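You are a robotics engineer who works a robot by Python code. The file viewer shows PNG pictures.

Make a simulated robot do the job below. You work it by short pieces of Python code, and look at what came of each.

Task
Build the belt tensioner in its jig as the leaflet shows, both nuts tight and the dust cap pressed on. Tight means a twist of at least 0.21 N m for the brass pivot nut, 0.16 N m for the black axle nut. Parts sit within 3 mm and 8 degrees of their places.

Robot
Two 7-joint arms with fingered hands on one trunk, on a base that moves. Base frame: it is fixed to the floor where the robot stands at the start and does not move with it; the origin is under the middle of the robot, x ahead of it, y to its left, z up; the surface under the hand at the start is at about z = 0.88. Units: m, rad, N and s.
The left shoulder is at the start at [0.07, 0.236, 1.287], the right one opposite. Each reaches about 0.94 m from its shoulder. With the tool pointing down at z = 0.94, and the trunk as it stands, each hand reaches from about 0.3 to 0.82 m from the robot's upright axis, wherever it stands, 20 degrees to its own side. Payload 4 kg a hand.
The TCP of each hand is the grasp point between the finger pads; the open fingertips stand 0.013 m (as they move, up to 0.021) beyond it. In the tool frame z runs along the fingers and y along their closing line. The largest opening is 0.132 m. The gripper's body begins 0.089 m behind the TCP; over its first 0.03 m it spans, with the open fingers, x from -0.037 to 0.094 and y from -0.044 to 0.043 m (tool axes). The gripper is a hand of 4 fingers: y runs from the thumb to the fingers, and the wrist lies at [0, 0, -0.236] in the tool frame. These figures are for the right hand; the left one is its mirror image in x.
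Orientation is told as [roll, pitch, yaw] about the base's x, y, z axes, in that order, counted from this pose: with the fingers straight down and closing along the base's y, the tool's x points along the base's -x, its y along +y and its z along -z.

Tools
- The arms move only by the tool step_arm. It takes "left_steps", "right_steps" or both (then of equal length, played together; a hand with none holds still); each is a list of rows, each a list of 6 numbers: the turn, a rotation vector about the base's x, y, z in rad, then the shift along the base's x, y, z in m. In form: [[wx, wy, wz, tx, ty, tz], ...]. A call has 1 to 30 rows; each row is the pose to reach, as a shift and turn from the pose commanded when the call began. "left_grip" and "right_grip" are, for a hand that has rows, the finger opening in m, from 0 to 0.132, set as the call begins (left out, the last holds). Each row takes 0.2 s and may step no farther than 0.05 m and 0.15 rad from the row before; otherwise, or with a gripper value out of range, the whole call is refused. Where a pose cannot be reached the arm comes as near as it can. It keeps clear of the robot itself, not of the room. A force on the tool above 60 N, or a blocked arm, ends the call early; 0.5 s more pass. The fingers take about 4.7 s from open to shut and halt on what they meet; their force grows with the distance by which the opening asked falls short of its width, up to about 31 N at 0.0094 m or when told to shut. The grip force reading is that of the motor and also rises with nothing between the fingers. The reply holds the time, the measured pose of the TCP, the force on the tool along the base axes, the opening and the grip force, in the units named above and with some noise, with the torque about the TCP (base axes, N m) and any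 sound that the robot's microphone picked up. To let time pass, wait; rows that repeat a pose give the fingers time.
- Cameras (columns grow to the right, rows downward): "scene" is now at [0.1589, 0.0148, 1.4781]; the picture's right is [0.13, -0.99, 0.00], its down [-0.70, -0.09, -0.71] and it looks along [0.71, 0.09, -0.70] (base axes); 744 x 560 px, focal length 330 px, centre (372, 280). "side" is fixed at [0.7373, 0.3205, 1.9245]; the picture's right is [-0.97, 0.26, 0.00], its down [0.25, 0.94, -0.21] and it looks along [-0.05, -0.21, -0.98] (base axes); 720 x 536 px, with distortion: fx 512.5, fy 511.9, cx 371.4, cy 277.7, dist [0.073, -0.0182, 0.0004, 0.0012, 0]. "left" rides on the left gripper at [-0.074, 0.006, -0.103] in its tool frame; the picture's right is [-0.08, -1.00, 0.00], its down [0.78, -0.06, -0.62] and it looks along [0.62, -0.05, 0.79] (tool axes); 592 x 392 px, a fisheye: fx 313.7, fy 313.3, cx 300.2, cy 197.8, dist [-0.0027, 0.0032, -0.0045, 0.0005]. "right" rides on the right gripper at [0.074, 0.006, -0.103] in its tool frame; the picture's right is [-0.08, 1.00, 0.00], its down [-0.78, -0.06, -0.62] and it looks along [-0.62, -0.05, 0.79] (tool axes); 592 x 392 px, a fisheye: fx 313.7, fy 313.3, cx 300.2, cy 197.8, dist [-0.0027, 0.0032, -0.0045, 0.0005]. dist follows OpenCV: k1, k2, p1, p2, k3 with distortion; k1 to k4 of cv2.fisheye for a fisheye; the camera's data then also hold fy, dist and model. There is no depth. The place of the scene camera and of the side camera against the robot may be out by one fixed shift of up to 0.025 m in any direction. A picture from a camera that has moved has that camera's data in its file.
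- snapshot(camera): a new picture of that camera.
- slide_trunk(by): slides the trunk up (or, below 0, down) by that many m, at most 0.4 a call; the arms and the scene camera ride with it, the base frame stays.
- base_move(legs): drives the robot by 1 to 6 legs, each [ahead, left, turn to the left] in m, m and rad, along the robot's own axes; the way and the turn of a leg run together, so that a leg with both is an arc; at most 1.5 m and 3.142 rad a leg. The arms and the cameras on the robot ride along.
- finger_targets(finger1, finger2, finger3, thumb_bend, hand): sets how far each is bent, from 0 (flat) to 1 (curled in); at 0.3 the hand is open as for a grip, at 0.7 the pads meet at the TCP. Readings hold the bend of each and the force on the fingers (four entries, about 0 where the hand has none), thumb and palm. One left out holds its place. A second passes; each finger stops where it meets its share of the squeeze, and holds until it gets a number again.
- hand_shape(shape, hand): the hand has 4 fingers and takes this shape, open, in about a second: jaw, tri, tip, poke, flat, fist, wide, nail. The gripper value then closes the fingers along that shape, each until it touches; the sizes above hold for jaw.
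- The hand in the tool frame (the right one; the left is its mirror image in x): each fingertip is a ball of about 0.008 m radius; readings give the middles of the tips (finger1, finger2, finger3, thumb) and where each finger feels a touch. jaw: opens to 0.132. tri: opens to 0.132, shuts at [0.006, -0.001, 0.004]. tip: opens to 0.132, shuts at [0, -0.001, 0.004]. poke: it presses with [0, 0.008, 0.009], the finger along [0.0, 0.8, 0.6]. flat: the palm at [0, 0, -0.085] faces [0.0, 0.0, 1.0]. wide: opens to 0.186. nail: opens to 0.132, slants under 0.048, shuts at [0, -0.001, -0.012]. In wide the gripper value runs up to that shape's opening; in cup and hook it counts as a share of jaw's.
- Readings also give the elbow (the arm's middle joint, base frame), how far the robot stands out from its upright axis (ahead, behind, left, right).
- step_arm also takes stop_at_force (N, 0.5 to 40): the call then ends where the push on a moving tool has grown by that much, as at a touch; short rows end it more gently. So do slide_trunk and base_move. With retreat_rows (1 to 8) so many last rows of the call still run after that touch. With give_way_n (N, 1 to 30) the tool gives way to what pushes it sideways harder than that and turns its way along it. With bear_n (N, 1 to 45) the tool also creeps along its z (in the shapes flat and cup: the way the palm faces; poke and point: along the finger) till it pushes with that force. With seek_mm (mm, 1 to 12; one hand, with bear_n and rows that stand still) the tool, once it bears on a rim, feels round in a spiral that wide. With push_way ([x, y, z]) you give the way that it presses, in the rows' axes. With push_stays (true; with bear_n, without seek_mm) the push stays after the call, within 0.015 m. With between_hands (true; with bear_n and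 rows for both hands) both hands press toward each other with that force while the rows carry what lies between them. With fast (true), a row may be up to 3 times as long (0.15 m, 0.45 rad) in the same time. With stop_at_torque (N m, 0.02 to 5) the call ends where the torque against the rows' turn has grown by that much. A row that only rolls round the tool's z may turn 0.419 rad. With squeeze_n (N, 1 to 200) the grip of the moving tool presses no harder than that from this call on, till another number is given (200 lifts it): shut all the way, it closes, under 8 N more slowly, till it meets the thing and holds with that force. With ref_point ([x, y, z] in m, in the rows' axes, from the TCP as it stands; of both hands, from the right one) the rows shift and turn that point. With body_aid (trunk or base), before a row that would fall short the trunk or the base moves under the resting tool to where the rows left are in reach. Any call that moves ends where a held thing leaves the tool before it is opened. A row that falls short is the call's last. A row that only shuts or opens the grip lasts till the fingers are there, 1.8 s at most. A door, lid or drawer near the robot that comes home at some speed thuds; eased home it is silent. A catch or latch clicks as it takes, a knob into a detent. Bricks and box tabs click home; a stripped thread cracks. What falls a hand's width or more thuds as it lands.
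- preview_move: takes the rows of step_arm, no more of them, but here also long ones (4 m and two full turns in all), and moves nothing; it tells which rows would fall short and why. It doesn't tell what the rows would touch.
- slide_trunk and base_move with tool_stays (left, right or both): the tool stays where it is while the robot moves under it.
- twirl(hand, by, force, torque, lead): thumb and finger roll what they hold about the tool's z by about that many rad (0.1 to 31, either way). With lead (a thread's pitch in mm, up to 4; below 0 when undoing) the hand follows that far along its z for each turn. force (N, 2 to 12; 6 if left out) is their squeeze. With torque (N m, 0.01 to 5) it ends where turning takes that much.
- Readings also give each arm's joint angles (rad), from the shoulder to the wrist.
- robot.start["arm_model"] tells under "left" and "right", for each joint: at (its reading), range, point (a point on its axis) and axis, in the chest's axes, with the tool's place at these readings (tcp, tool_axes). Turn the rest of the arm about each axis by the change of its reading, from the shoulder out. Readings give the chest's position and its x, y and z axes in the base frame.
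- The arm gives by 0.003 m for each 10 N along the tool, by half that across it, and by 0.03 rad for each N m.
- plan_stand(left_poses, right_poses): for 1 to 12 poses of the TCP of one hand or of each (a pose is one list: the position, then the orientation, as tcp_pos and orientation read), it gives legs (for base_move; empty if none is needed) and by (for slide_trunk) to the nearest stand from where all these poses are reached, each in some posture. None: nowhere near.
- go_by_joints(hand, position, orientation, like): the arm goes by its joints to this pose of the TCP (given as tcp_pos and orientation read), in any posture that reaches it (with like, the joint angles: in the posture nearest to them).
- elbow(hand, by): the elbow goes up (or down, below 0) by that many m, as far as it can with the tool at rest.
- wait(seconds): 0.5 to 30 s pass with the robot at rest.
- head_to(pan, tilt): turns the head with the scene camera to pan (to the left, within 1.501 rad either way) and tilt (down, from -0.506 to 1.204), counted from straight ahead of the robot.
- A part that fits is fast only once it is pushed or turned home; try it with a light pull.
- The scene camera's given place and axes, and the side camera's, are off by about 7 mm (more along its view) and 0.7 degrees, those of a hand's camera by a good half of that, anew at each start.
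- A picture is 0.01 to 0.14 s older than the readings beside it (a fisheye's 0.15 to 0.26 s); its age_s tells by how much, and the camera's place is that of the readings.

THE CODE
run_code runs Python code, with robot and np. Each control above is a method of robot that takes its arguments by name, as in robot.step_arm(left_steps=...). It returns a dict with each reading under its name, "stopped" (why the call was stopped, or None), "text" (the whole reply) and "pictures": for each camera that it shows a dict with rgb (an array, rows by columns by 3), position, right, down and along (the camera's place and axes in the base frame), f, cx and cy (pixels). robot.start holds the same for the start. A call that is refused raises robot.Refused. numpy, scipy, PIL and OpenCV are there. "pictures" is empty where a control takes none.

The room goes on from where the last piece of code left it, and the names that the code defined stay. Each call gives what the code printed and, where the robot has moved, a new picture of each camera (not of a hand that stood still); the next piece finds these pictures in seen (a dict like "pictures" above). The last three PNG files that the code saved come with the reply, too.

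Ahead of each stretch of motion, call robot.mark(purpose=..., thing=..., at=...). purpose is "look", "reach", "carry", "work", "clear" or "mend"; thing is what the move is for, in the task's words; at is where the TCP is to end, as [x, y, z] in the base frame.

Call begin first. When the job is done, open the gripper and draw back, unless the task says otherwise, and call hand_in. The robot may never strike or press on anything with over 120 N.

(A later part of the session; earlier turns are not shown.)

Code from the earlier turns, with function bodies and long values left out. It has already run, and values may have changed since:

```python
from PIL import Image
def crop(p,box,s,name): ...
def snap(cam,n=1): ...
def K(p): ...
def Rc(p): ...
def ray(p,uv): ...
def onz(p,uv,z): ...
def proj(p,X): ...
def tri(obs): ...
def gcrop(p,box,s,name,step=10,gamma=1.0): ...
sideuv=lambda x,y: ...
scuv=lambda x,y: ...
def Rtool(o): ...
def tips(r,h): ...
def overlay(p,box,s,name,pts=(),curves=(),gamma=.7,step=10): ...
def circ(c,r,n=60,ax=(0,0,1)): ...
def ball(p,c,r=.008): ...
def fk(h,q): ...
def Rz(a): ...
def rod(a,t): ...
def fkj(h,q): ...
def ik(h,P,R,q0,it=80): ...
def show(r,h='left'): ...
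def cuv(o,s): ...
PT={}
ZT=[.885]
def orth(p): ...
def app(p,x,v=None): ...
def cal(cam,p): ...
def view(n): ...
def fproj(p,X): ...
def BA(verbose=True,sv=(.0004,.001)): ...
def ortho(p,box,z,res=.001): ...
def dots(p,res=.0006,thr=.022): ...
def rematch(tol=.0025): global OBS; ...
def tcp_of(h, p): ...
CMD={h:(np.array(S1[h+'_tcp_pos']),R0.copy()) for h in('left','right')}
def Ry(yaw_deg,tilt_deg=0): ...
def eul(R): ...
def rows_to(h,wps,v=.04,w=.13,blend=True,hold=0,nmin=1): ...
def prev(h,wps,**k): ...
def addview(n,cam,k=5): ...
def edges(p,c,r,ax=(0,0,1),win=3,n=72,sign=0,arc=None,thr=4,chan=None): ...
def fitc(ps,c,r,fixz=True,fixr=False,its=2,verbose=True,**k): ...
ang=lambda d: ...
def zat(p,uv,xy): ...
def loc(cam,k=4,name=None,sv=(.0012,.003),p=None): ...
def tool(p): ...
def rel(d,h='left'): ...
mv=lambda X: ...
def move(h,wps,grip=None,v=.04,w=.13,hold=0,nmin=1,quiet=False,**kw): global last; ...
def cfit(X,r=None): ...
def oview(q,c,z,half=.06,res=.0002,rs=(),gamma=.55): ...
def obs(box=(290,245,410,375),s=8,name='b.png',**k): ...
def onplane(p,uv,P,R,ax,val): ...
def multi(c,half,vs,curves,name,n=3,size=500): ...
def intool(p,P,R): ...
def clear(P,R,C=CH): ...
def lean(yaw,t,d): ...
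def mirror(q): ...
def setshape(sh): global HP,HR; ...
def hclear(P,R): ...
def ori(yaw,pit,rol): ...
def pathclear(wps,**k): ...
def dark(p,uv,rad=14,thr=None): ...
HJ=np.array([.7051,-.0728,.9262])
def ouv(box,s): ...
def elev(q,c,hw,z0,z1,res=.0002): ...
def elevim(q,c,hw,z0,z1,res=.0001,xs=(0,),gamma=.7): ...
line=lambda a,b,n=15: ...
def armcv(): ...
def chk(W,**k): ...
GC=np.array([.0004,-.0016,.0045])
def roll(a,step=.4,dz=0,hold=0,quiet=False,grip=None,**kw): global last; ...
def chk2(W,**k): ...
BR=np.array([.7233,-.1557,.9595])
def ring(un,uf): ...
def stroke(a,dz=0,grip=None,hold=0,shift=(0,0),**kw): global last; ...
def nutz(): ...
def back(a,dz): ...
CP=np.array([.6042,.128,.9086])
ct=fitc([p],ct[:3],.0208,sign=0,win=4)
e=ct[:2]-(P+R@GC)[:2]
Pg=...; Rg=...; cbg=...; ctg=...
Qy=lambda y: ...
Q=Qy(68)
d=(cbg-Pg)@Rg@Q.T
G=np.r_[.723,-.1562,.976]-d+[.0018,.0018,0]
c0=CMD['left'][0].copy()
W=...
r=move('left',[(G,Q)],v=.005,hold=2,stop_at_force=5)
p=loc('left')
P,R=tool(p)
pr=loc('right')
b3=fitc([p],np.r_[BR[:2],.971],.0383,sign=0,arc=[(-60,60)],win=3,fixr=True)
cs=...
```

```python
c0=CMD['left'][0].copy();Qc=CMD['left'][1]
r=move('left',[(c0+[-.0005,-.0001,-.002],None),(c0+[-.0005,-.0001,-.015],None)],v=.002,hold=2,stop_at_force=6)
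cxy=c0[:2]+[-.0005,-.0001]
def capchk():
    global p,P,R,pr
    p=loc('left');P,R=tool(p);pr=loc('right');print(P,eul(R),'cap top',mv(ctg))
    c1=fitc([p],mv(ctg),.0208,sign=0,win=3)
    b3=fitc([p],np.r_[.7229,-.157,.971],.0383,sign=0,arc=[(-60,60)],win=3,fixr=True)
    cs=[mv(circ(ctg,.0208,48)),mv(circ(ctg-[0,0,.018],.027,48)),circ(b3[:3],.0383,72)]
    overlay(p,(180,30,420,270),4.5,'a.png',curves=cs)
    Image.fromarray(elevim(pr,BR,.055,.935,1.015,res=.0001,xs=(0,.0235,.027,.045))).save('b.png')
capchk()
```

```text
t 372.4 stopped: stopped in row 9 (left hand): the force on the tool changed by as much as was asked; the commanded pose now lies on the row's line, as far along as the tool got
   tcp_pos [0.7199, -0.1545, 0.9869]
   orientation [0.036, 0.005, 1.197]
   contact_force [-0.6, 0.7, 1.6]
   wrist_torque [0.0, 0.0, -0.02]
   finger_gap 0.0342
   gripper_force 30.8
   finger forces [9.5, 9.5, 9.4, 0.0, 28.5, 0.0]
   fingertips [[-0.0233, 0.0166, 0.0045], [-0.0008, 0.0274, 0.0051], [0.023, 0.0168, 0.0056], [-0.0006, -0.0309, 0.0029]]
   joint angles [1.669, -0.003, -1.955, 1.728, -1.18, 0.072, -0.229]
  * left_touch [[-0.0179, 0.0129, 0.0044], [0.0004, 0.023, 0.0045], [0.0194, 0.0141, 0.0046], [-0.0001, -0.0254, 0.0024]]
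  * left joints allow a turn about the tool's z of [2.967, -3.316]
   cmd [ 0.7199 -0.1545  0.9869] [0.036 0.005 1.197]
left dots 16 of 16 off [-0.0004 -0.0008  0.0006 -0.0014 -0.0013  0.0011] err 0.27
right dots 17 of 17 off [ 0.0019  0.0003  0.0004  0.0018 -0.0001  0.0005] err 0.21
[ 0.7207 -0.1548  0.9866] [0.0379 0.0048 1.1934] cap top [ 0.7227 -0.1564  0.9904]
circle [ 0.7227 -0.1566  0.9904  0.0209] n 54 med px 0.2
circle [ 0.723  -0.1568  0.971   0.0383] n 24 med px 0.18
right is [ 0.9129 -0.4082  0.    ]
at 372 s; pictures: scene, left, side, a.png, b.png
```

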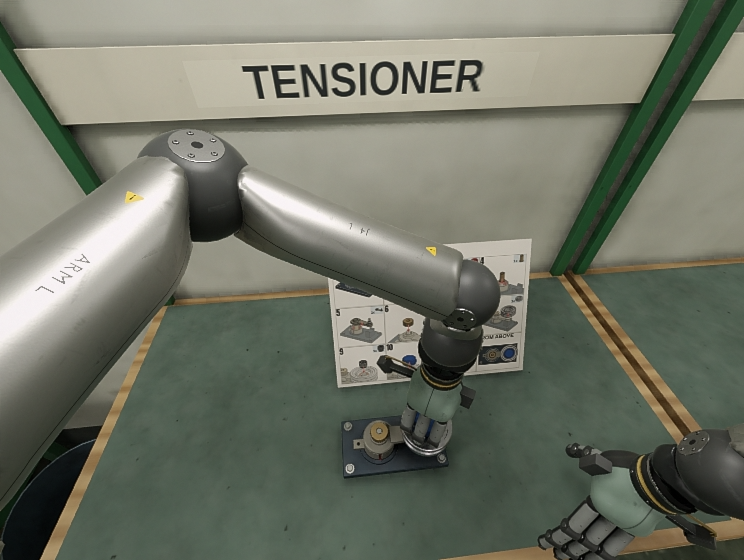

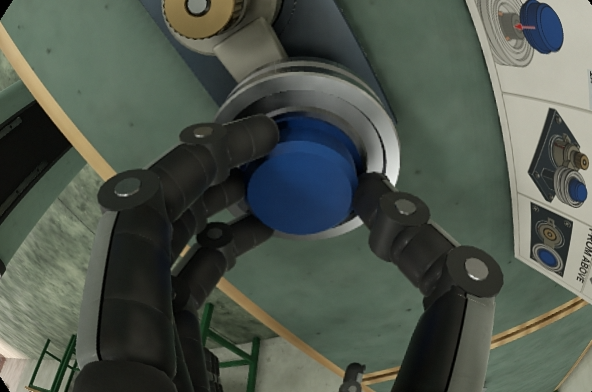

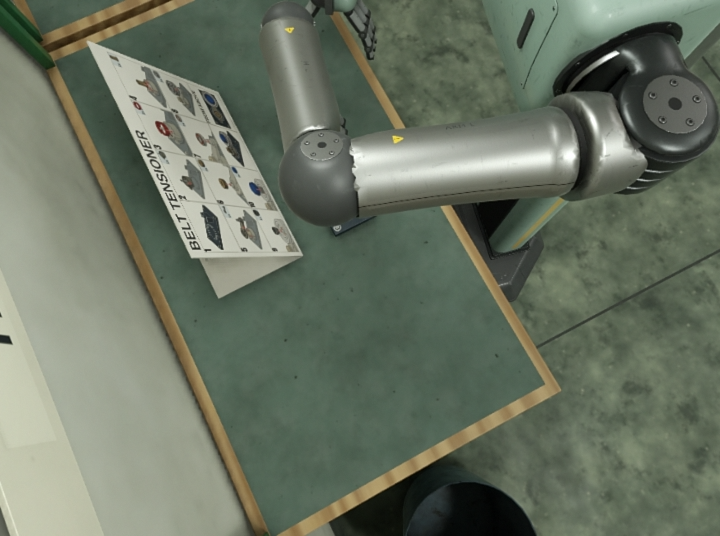

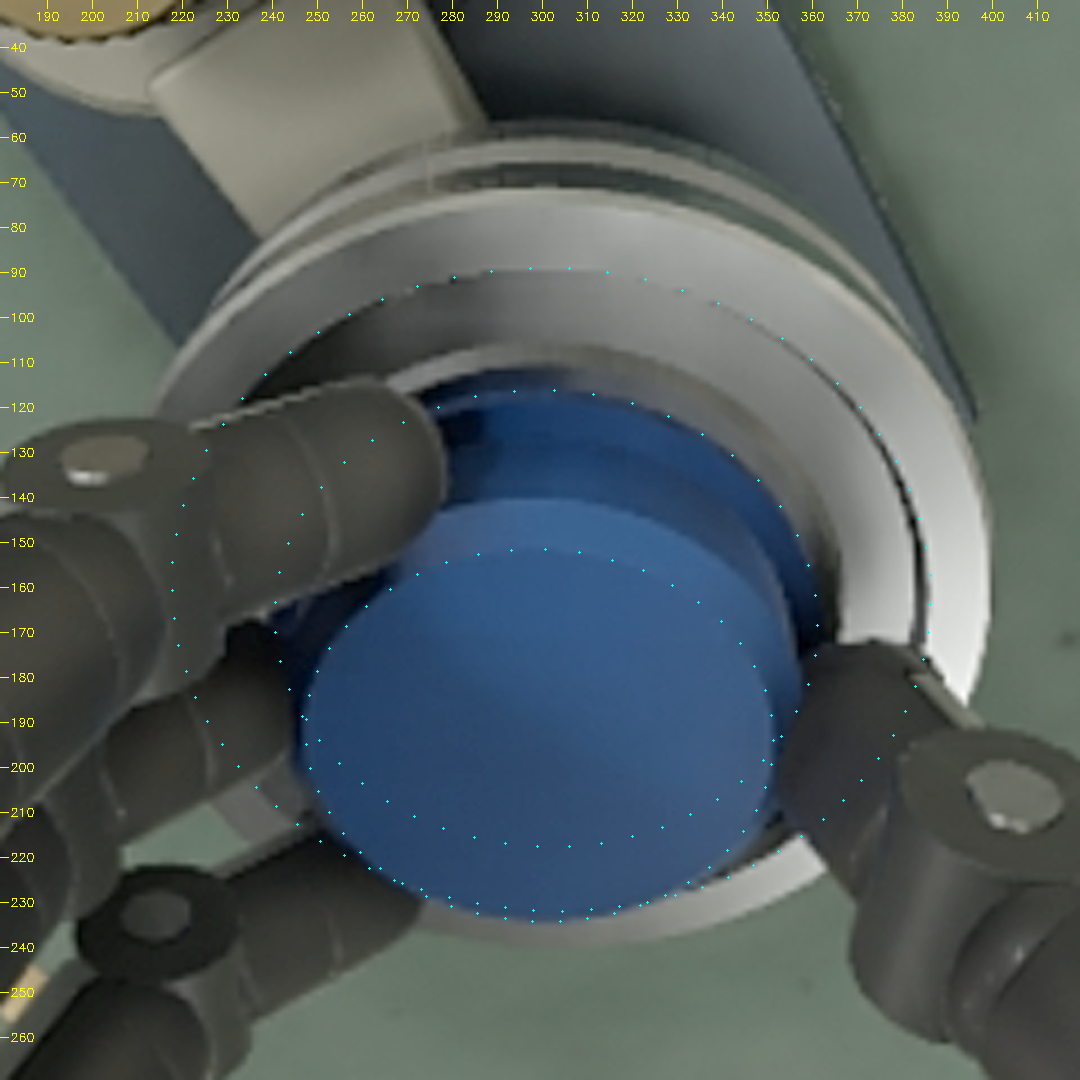

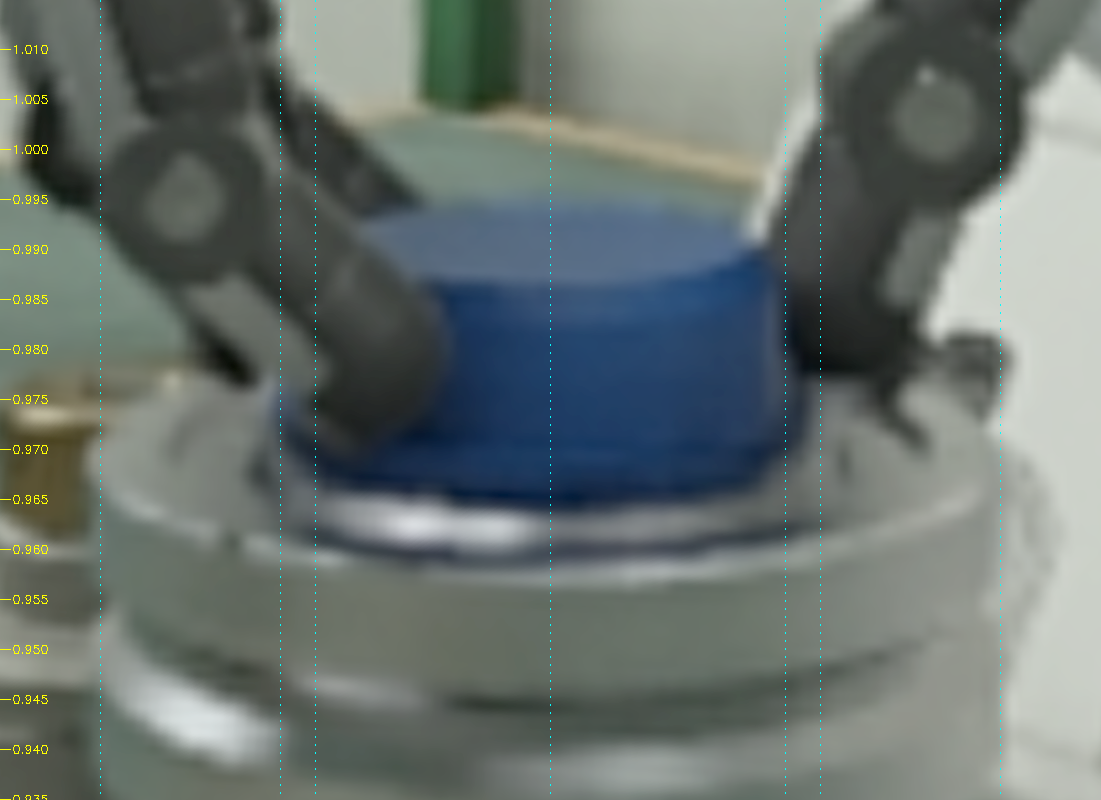

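```python
robot.mark(purpose='work',thing='dust cap',at=[.721,-.154,.984])
CMD['left']=(np.r_[cxy,.9866],Qc)
r=move('left',[(CMD['left'][0],None)],nmin=12,bear_n=25)
print([l for l in r['text'].split('\n') if not l.startswith(('left','right'))])
capchk()
```

```text
t 374.9 stopped: None
   tcp_pos [0.7221, -0.1561, 0.9844]
   orientation [0.038, 0.004, 1.194]
   contact_force [-0.5, 1.6, 25.2]
   wrist_torque [0.12, 0.17, -0.02]
   finger_gap 0.0357
   gripper_force 31.4
   finger forces [16.0, 10.6, 14.2, 0.1, 33.2, 0.0]
   fingertips [[-0.0232, 0.0159, 0.0036], [-0.0008, 0.0274, 0.0051], [0.0227, 0.0162, 0.0052], [-0.0006, -0.0309, 0.0029]]
   joint angles [1.662, -0.007, -1.958, 1.714, -1.178, 0.072, -0.237]
  * left_mean force [-0.14, 0.99, 21.86]
  * left_touch [[-0.0196, 0.0131, 0.0078], [-0.0006, 0.0232, 0.0042], [0.0192, 0.015, 0.0065], [-0.0002, -0.0251, 0.003]]
  * left joints allow a turn about the tool's z of [2.967, -3.316]
  * heard snap
   cmd [ 0.7221 -0.1561  0.9844] [ 0.034  -0.003   1.1868]
['time_s: 374.9', 'trunk travel left (down, up): [-0.866, 0.074]', 'robot x, y, heading: [0.3124, -0.0996, -0.0]', 'stands out: [0.483, 0.288, 0.3, 0.646]', 'chest position: [0.3124, -0.0998, 1.3869]', 'chest axes: [[1.0, 0.0017, -0.0012], [-0.0017, 1.0, 0.0013], [0.0012, -0.0013, 1.0]]', 'head pan, tilt: [0.129, 0.775]', 'heard: snap']
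left dots 16 of 16 off [-0.0009 -0.001   0.0011  0.0011 -0.0017  0.002 ] err 0.26
right dots 17 of 21 off [ 0.0003  0.0005  0.0005  0.0006 -0.0002  0.0005] err 0.25
[ 0.7207 -0.1552  0.9843] [0.0392 0.0047 1.194 ] cap top [ 0.7228 -0.1568  0.9881]
circle [ 0.7225 -0.1578  0.9881  0.0212] n 51 med px 0.14
circle [ 0.723  -0.157   0.971   0.0383] n 23 med px 0.2
right is [ 0.9116 -0.4111  0.    ]
at 375 s; pictures: scene, side, a.png, b.png
```

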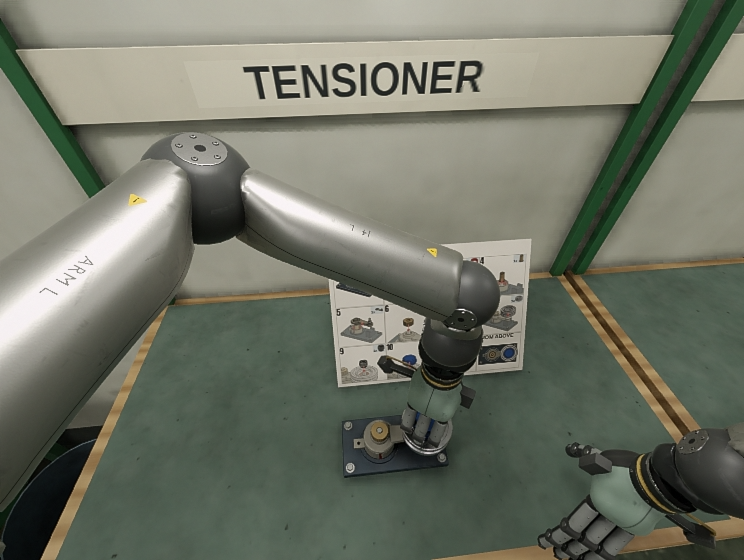

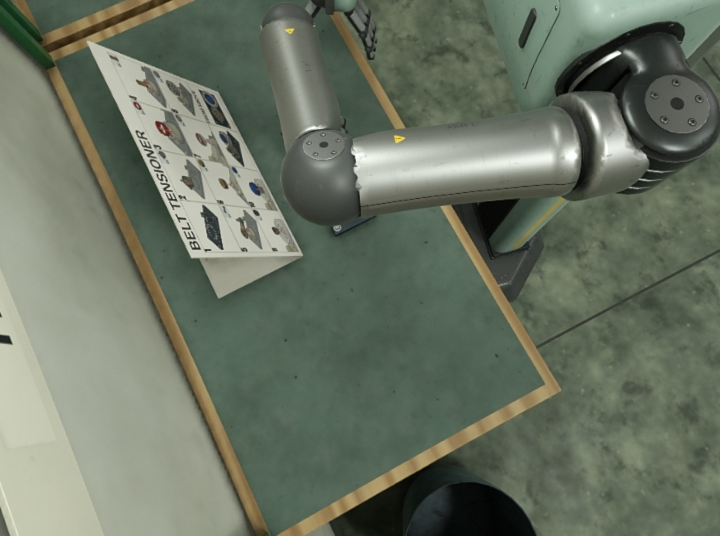

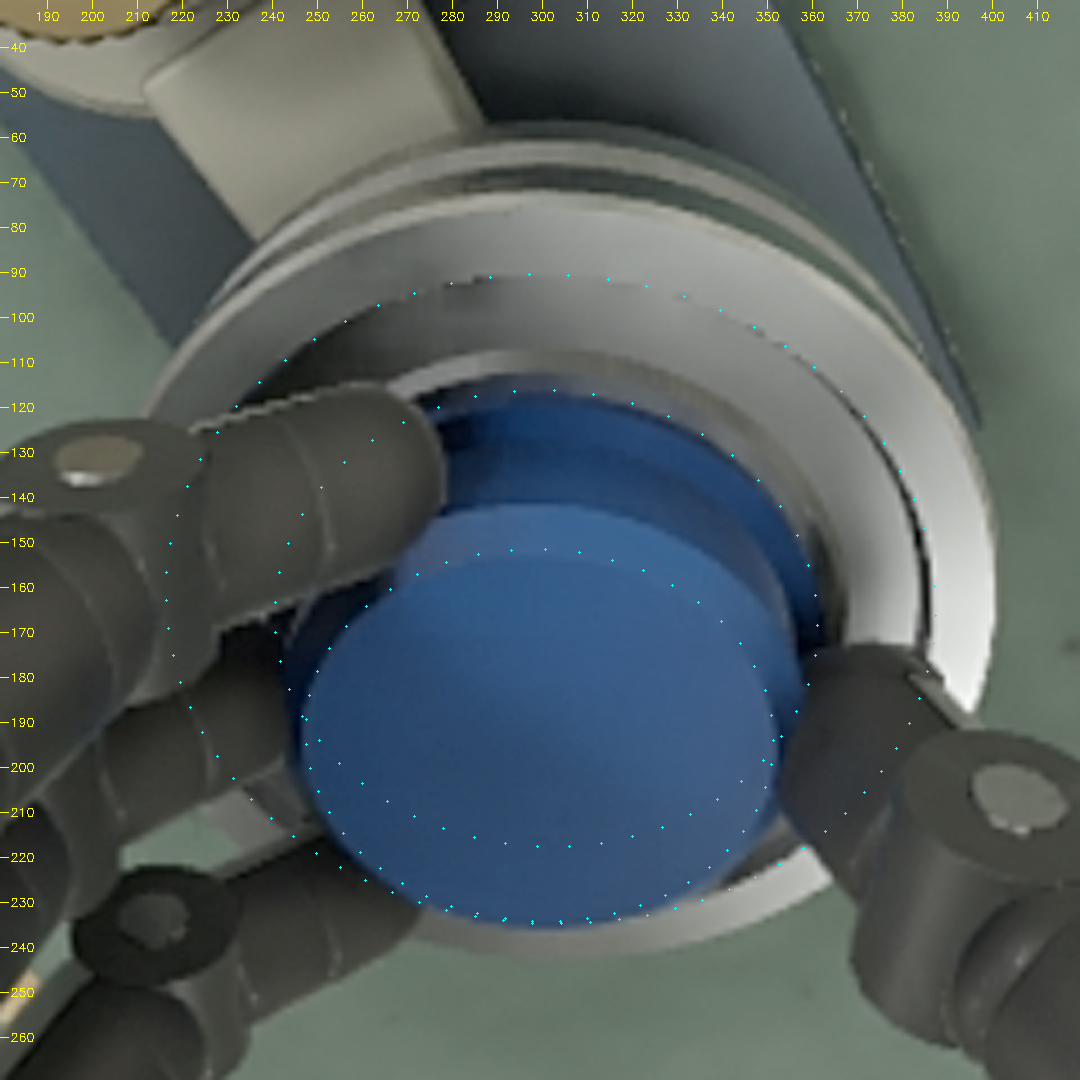

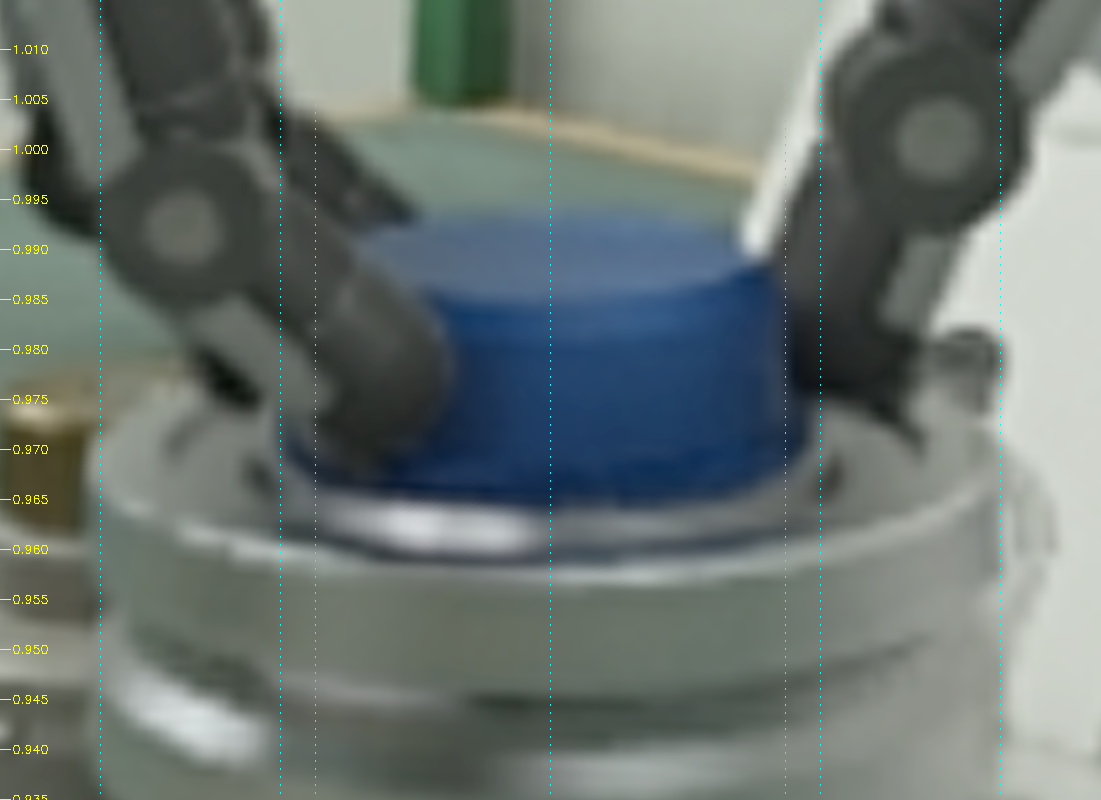

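```python
r=move('left',[(CMD['left'][0]+[0,0,.008],None)],v=.003,hold=3,quiet=True);print(r['left_tcp_pos'],r['left_mean force'],r['left_contact_force'])
f=r['left_mean force'][2];k=.008/max(25.2-f,10);print(k)
for i in range(3):
    if f<-1.7: break
    dz=min(.005,(f+2.5)*k)
    r=move('left',[(CMD['left'][0]+[0,0,dz],None)],v=.002,hold=3,quiet=True);f=r['left_mean force'][2]
    print(dz,r['left_tcp_pos'],r['left_mean force'],r['left_contact_force'],r.get('heard'))
capchk()
```

```text
[0.7209, -0.155, 0.9846] [0.45, -1.01, 4.36] [0.3, -0.6, 4.9]
0.00038387715930902113
0.002633397312859885 [0.7208, -0.1547, 0.985] [0.18, -1.46, -0.54] [0.9, -2.0, -0.3] None
0.0007523992322456814 [0.7211, -0.1544, 0.9836] [0.14, -1.78, -0.82] [0.2, -1.4, -1.2] None
0.0006449136276391556 [0.7211, -0.154, 0.9839] [0.13, -1.6, -2.97] [-0.1, -2.2, -2.9] None
left dots 16 of 16 off [-0.001  -0.0008 -0.0002 -0.001  -0.0016 -0.0005] err 0.16
right dots 16 of 20 off [ 0.0002  0.0004  0.0001  0.0012  0.001  -0.0005] err 0.18
[ 0.7205 -0.154   0.9857] [0.0365 0.0042 1.1942] cap top [ 0.7225 -0.1556  0.9896]
circle [ 0.7223 -0.1557  0.9896  0.021 ] n 57 med px 0.25
circle [ 0.7225 -0.1558  0.971   0.0383] n 24 med px 0.11
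right is [ 0.9129 -0.4081  0.    ]
at 379 s; pictures: scene, side, a.png, b.png
```

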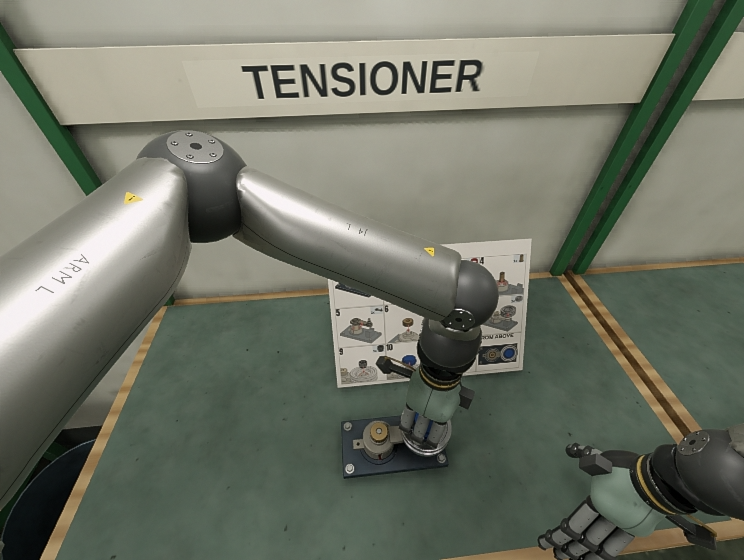

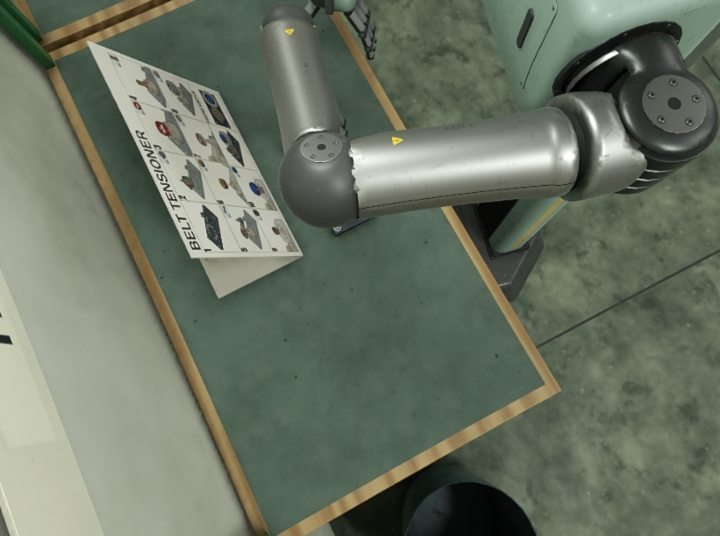

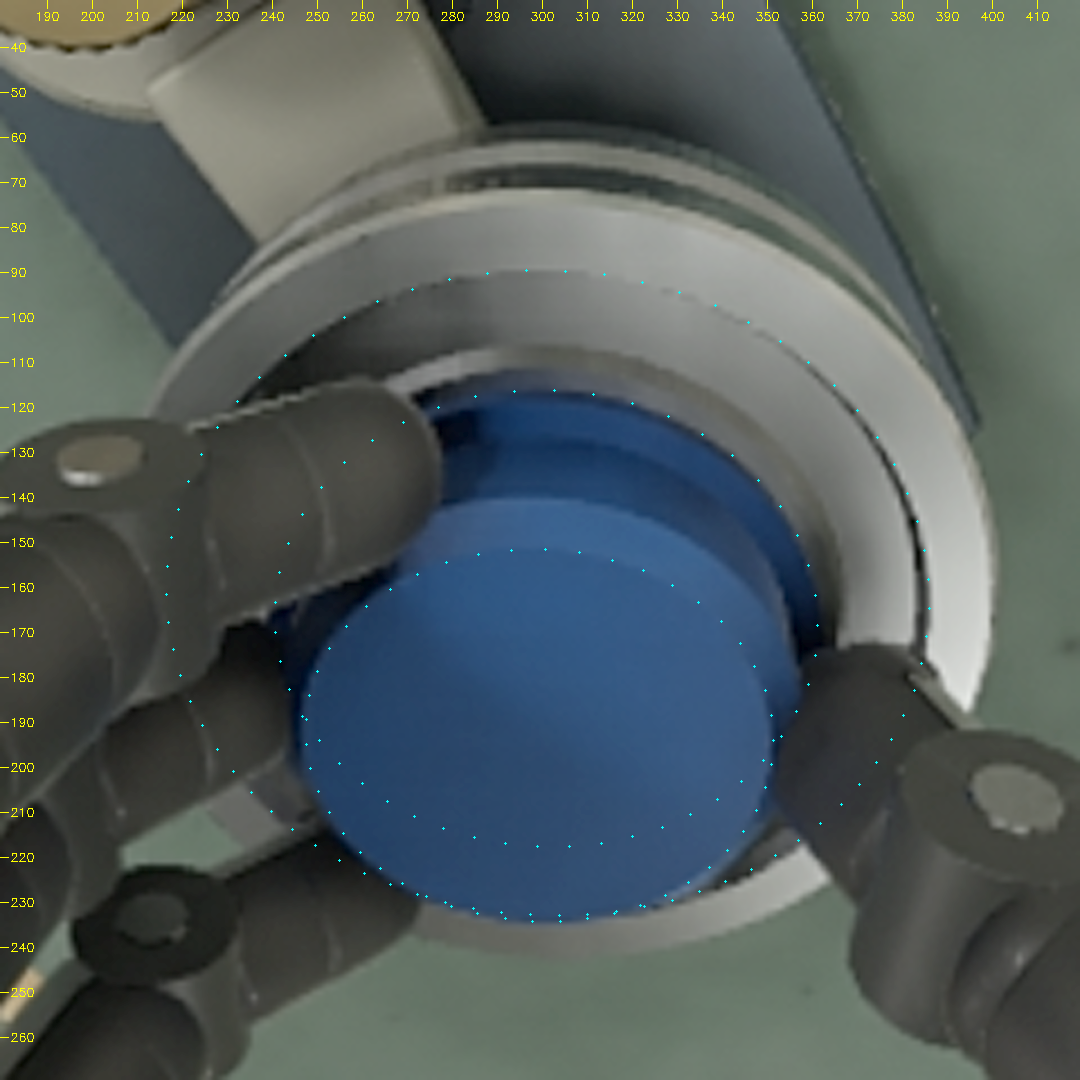

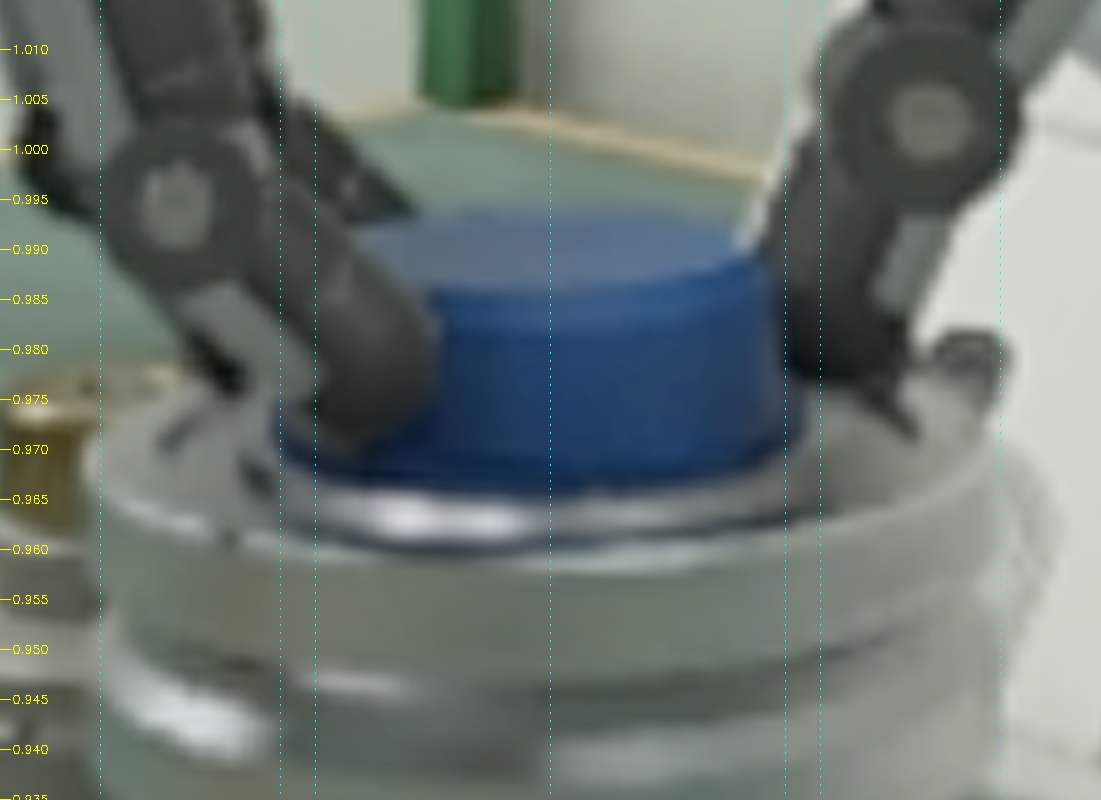

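```python
CMD['left']=(np.array([.7222,-.1528,.9865]),Qc)
c0=CMD['left'][0].copy()
W=[(c0+[0,0,.045],None),([.70,-.03,1.07],Ry(75)),([.68,.20,1.07],Ry(90))]
setshape('wjaw');chk(W);prev('left',W)
robot.mark(purpose='clear',thing='dust cap',at=[.68,.20,1.07])
r=move('left',[(c0,None)],grip=.066,nmin=1,quiet=True);print(r['left_tcp_pos'],r['left_finger_gap'],r['left_finger forces'],r.get('heard'))
r=move('left',W,grip=.10,v=.035,hold=1)
pr=loc('right',k=10,name='r6');sd=loc('side',k=8,name='sd2');sc=loc('scene',k=8,name='sc3')
ct=fitc([pr,sd,sc],[.723,-.156,.9892],.0208,fixz=False,fixr=True,sign=0,win=1.5)
obs((265,265,395,365),8,'a.png')
Image.fromarray(np.concatenate([elevim(view('r5'),BR,.05,.915,1.0,res=.00014,xs=(0,.045)),elevim(pr,BR,.05,.915,1.0,res=.00014,xs=(0,.0235,.027,.045))],1)).save('b.png')
multi(np.array([.714,-.114,.95]),.09,[sd,sc],[],'c.png',n=2,size=700)
```

```text
12 leaflet 0.105 panel 0.326
12 every row is in reach
left fingertips at the last pose, as now bent (base frame): [[0.663, 0.222, 1.065], [0.651, 0.199, 1.065], [0.662, 0.176, 1.065], [0.71, 0.199, 1.067]]
[0.7218, -0.1523, 0.9854] 0.0675 [0.0, 0.1, 0.0, 0.0, 0.0, 0.0] None
t 384.8 stopped: None
   tcp_pos [0.6778, 0.1992, 1.068]
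   orientation [0.003, 0.004, 1.574]
   contact_force [0.5, -0.7, 0.6]
   wrist_torque [-0.02, 0.0, 0.0]
   finger_gap 0.0997
   gripper_force 0.0
   finger forces [0.0, 0.0, 0.0, 0.0, 0.1, 0.0]
   fingertips [[-0.023, 0.0579, 0.0063], [-0.0001, 0.0582, 0.0065], [0.0227, 0.0576, 0.005], [0.0006, -0.0594, 0.0043]]
   joint angles [2.019, 1.136, -2.115, 2.372, -1.342, 0.035, -0.382]
  * left joints allow a turn about the tool's z of [2.618, -3.316]
   cmd [0.68 0.2  1.07] [0.     0.     1.5708]
right dots 17 of 20 off [-0.0005 -0.0011  0.0012  0.0019  0.0002  0.0008] err 0.19
side dots 47 of 53 off [ 0.     -0.      0.0001 -0.0002  0.0003  0.0001] err 0.19
scene dots 46 of 61 off [0.0001 0.0001 0.0001 0.0005 0.     0.    ] err 0.26
circle [ 0.7225 -0.1563  0.9902  0.0208] n 161 med px 0.41
right is [ 0.9122 -0.4097  0.    ]
right is [ 0.9119 -0.4105  0.    ]
at 385 s; pictures: scene, left, side, a.png, b.png, c.png
```

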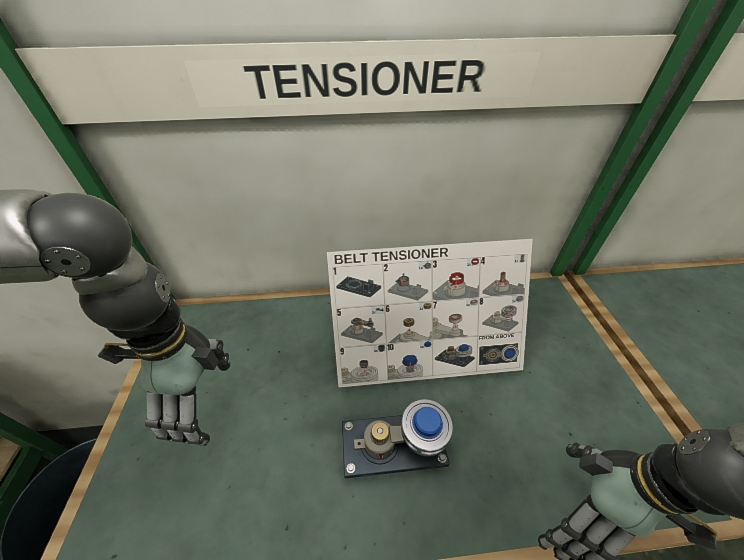

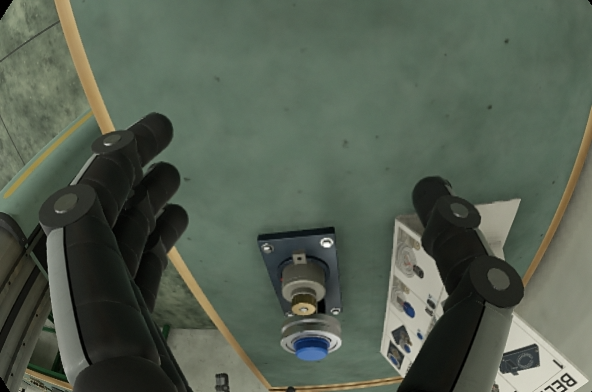

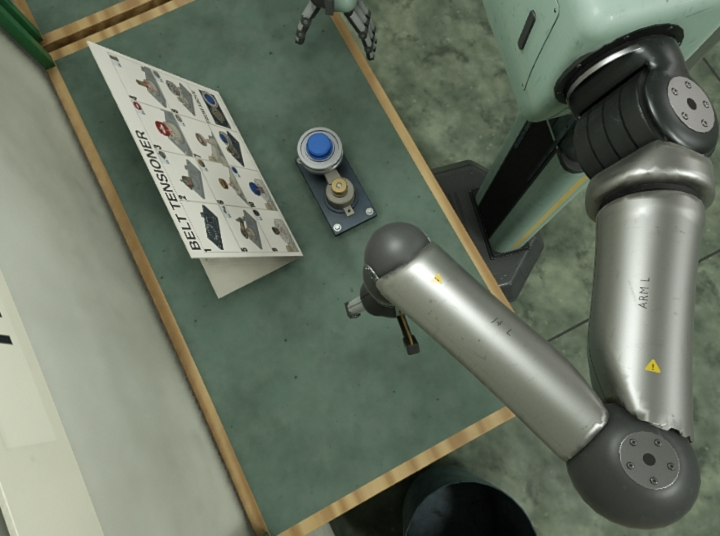

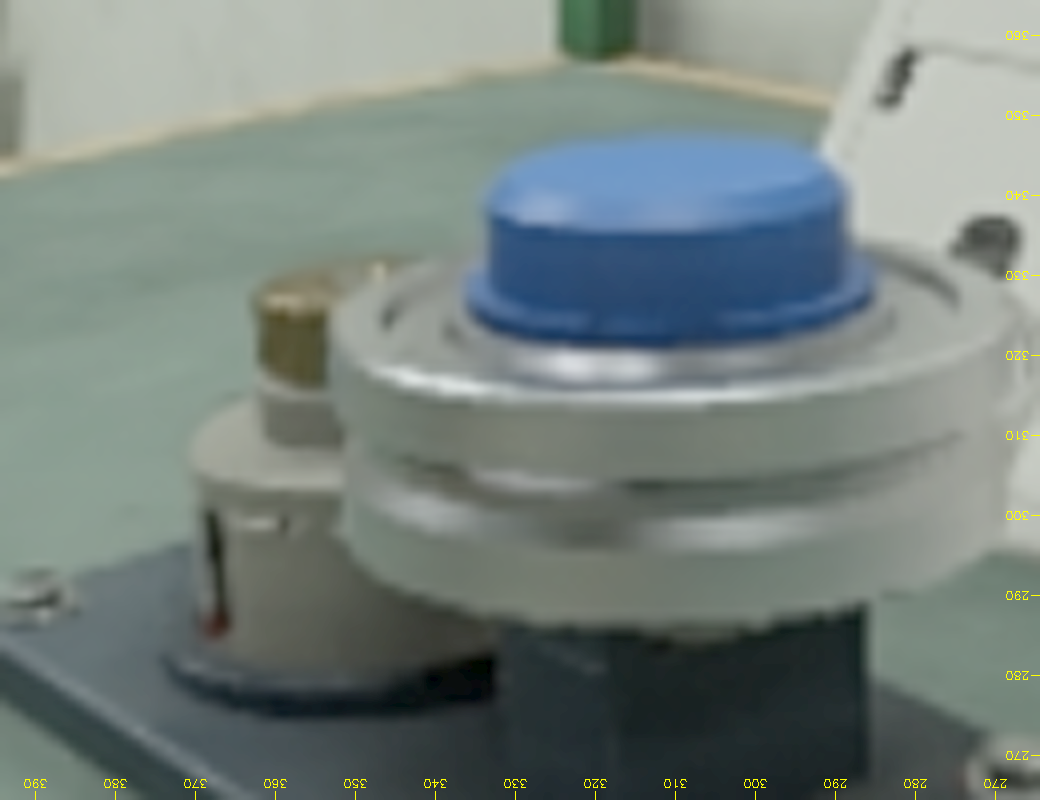

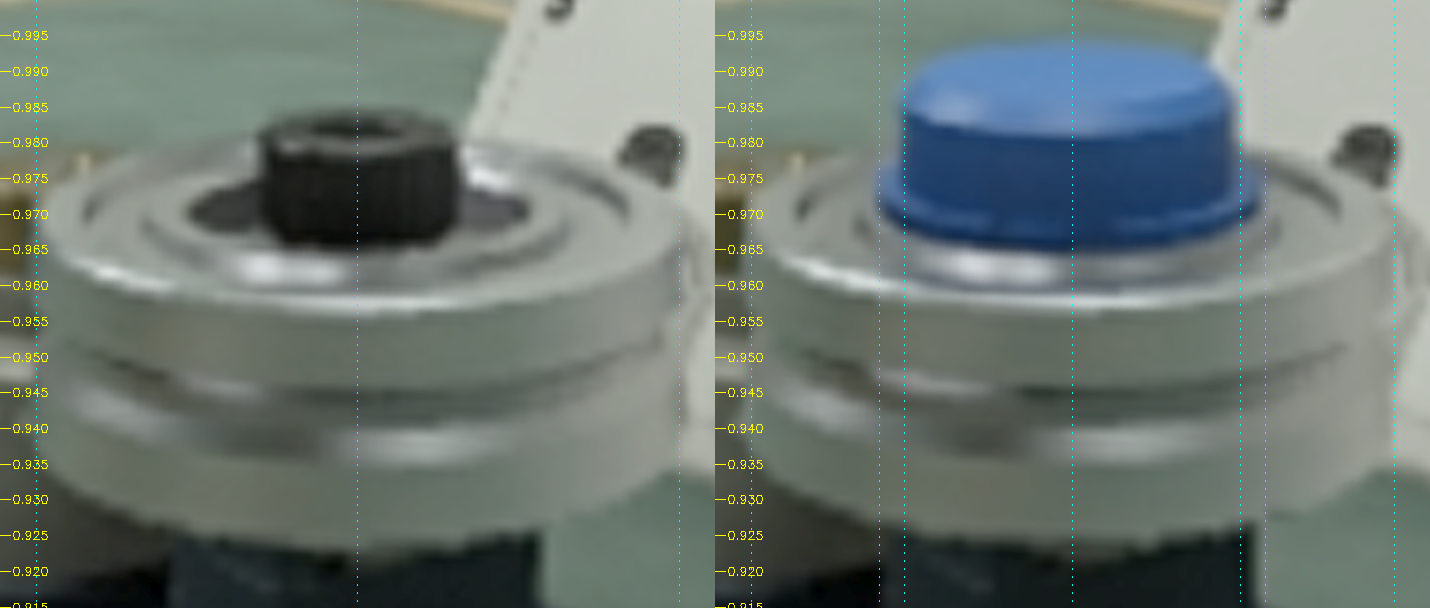

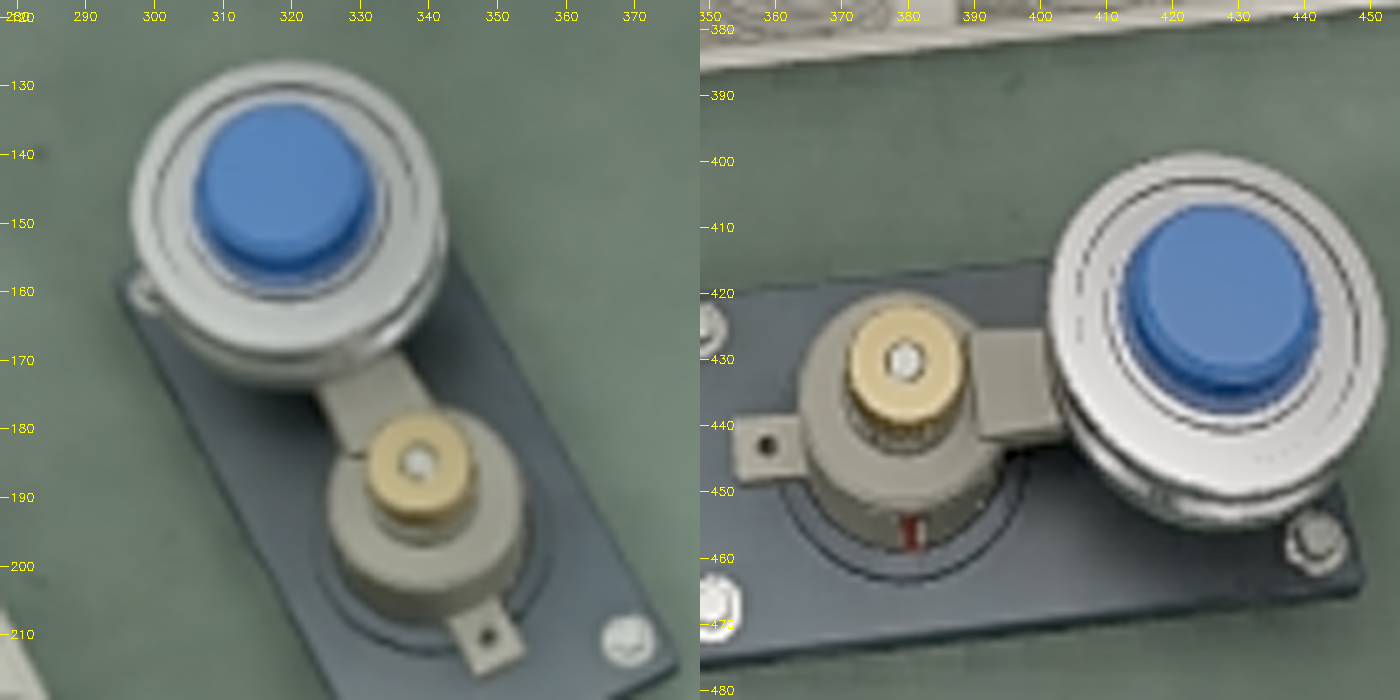

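```python
pl=loc('left',k=8,name='l20')
bn=fitc([pl,sd,sc],[.7051,-.0728,.959],.0155,fixz=False,sign=-1,chan=(1,0,-1),win=2)
print('pivot',bn,'seated earlier at',HJ)
print('arm direction',np.degrees(np.arctan2(ct[1]-bn[1],ct[0]-bn[0])),'length',np.linalg.norm(ct[:2]-bn[:2]))
print({k:np.round(v,4) for k,v in PT.items() if not k.startswith('dot')})
c=gcrop(pl,(245,215,365,375),6,None,gamma=.6);Image.fromarray(c[::-1,::-1]).save('a.png')
```

```text
left dots 27 of 32 off [-0.0004 -0.0007  0.0012  0.0003  0.0018  0.0009] err 0.29
circle [ 0.7045 -0.0733  0.9593  0.0155] n 216 med px 0.19
pivot [ 0.7045 -0.0733  0.9593  0.0155] seated earlier at [ 0.7051 -0.0728  0.9262]
arm direction -77.71953138784455 length 0.08492387062634824
{'armhub': array([0.948 , 0.198 , 0.9005]), 'axle': array([0.8726, 0.161 , 0.9241]), 'bear': array([0.5821, 0.2409, 0.8942]), 'black': array([0.5282, 0.4033, 0.9045]), 'brass': array([0.5788, 0.3544, 0.897 ]), 'bush': array([1.0624, 0.1181, 0.9229]), 'cap': array([0.6044, 0.1285, 0.9064]), 'hous_rim': array([0.8083, 0.3559, 0.9127]), 'pulley': array([0.9501, 0.435 , 0.9137]), 'sBL': array([ 0.7291, -0.0089,  0.8985]), 'sBR': array([ 0.7667, -0.1757,  0.8986]), 'sFL': array([ 0.656 , -0.026 ,  0.8963]), 'sFR': array([ 0.6921, -0.192 ,  0.8988]), 'stud': array([0.8072, 0.3553, 0.9411])}
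at 385 s; pictures: a.png
```

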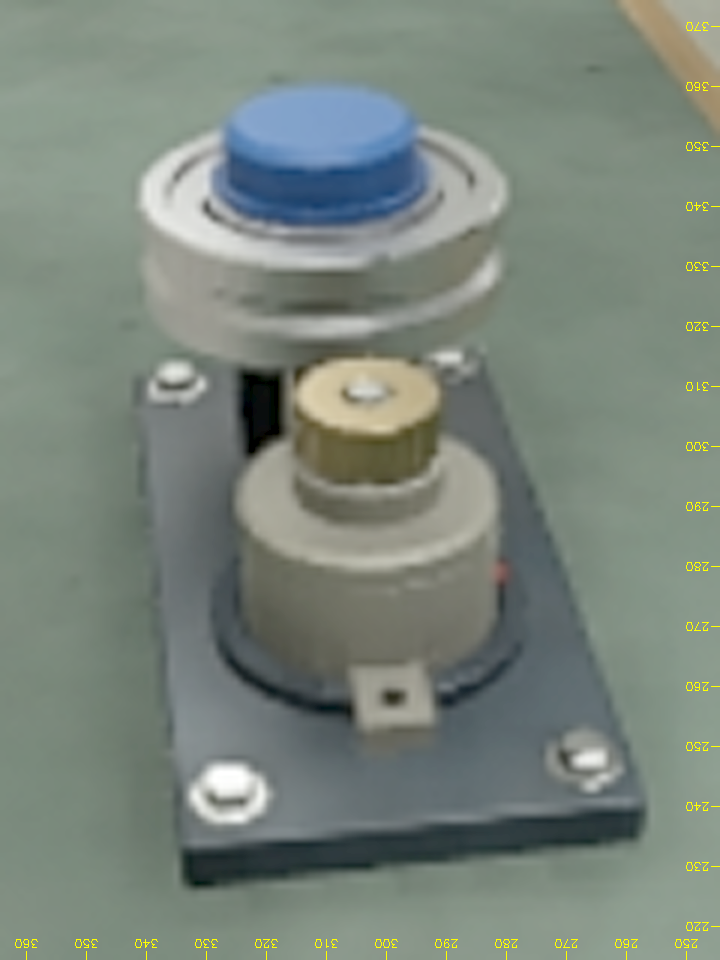

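Request:
hand_in()

```text
Handed in.
```

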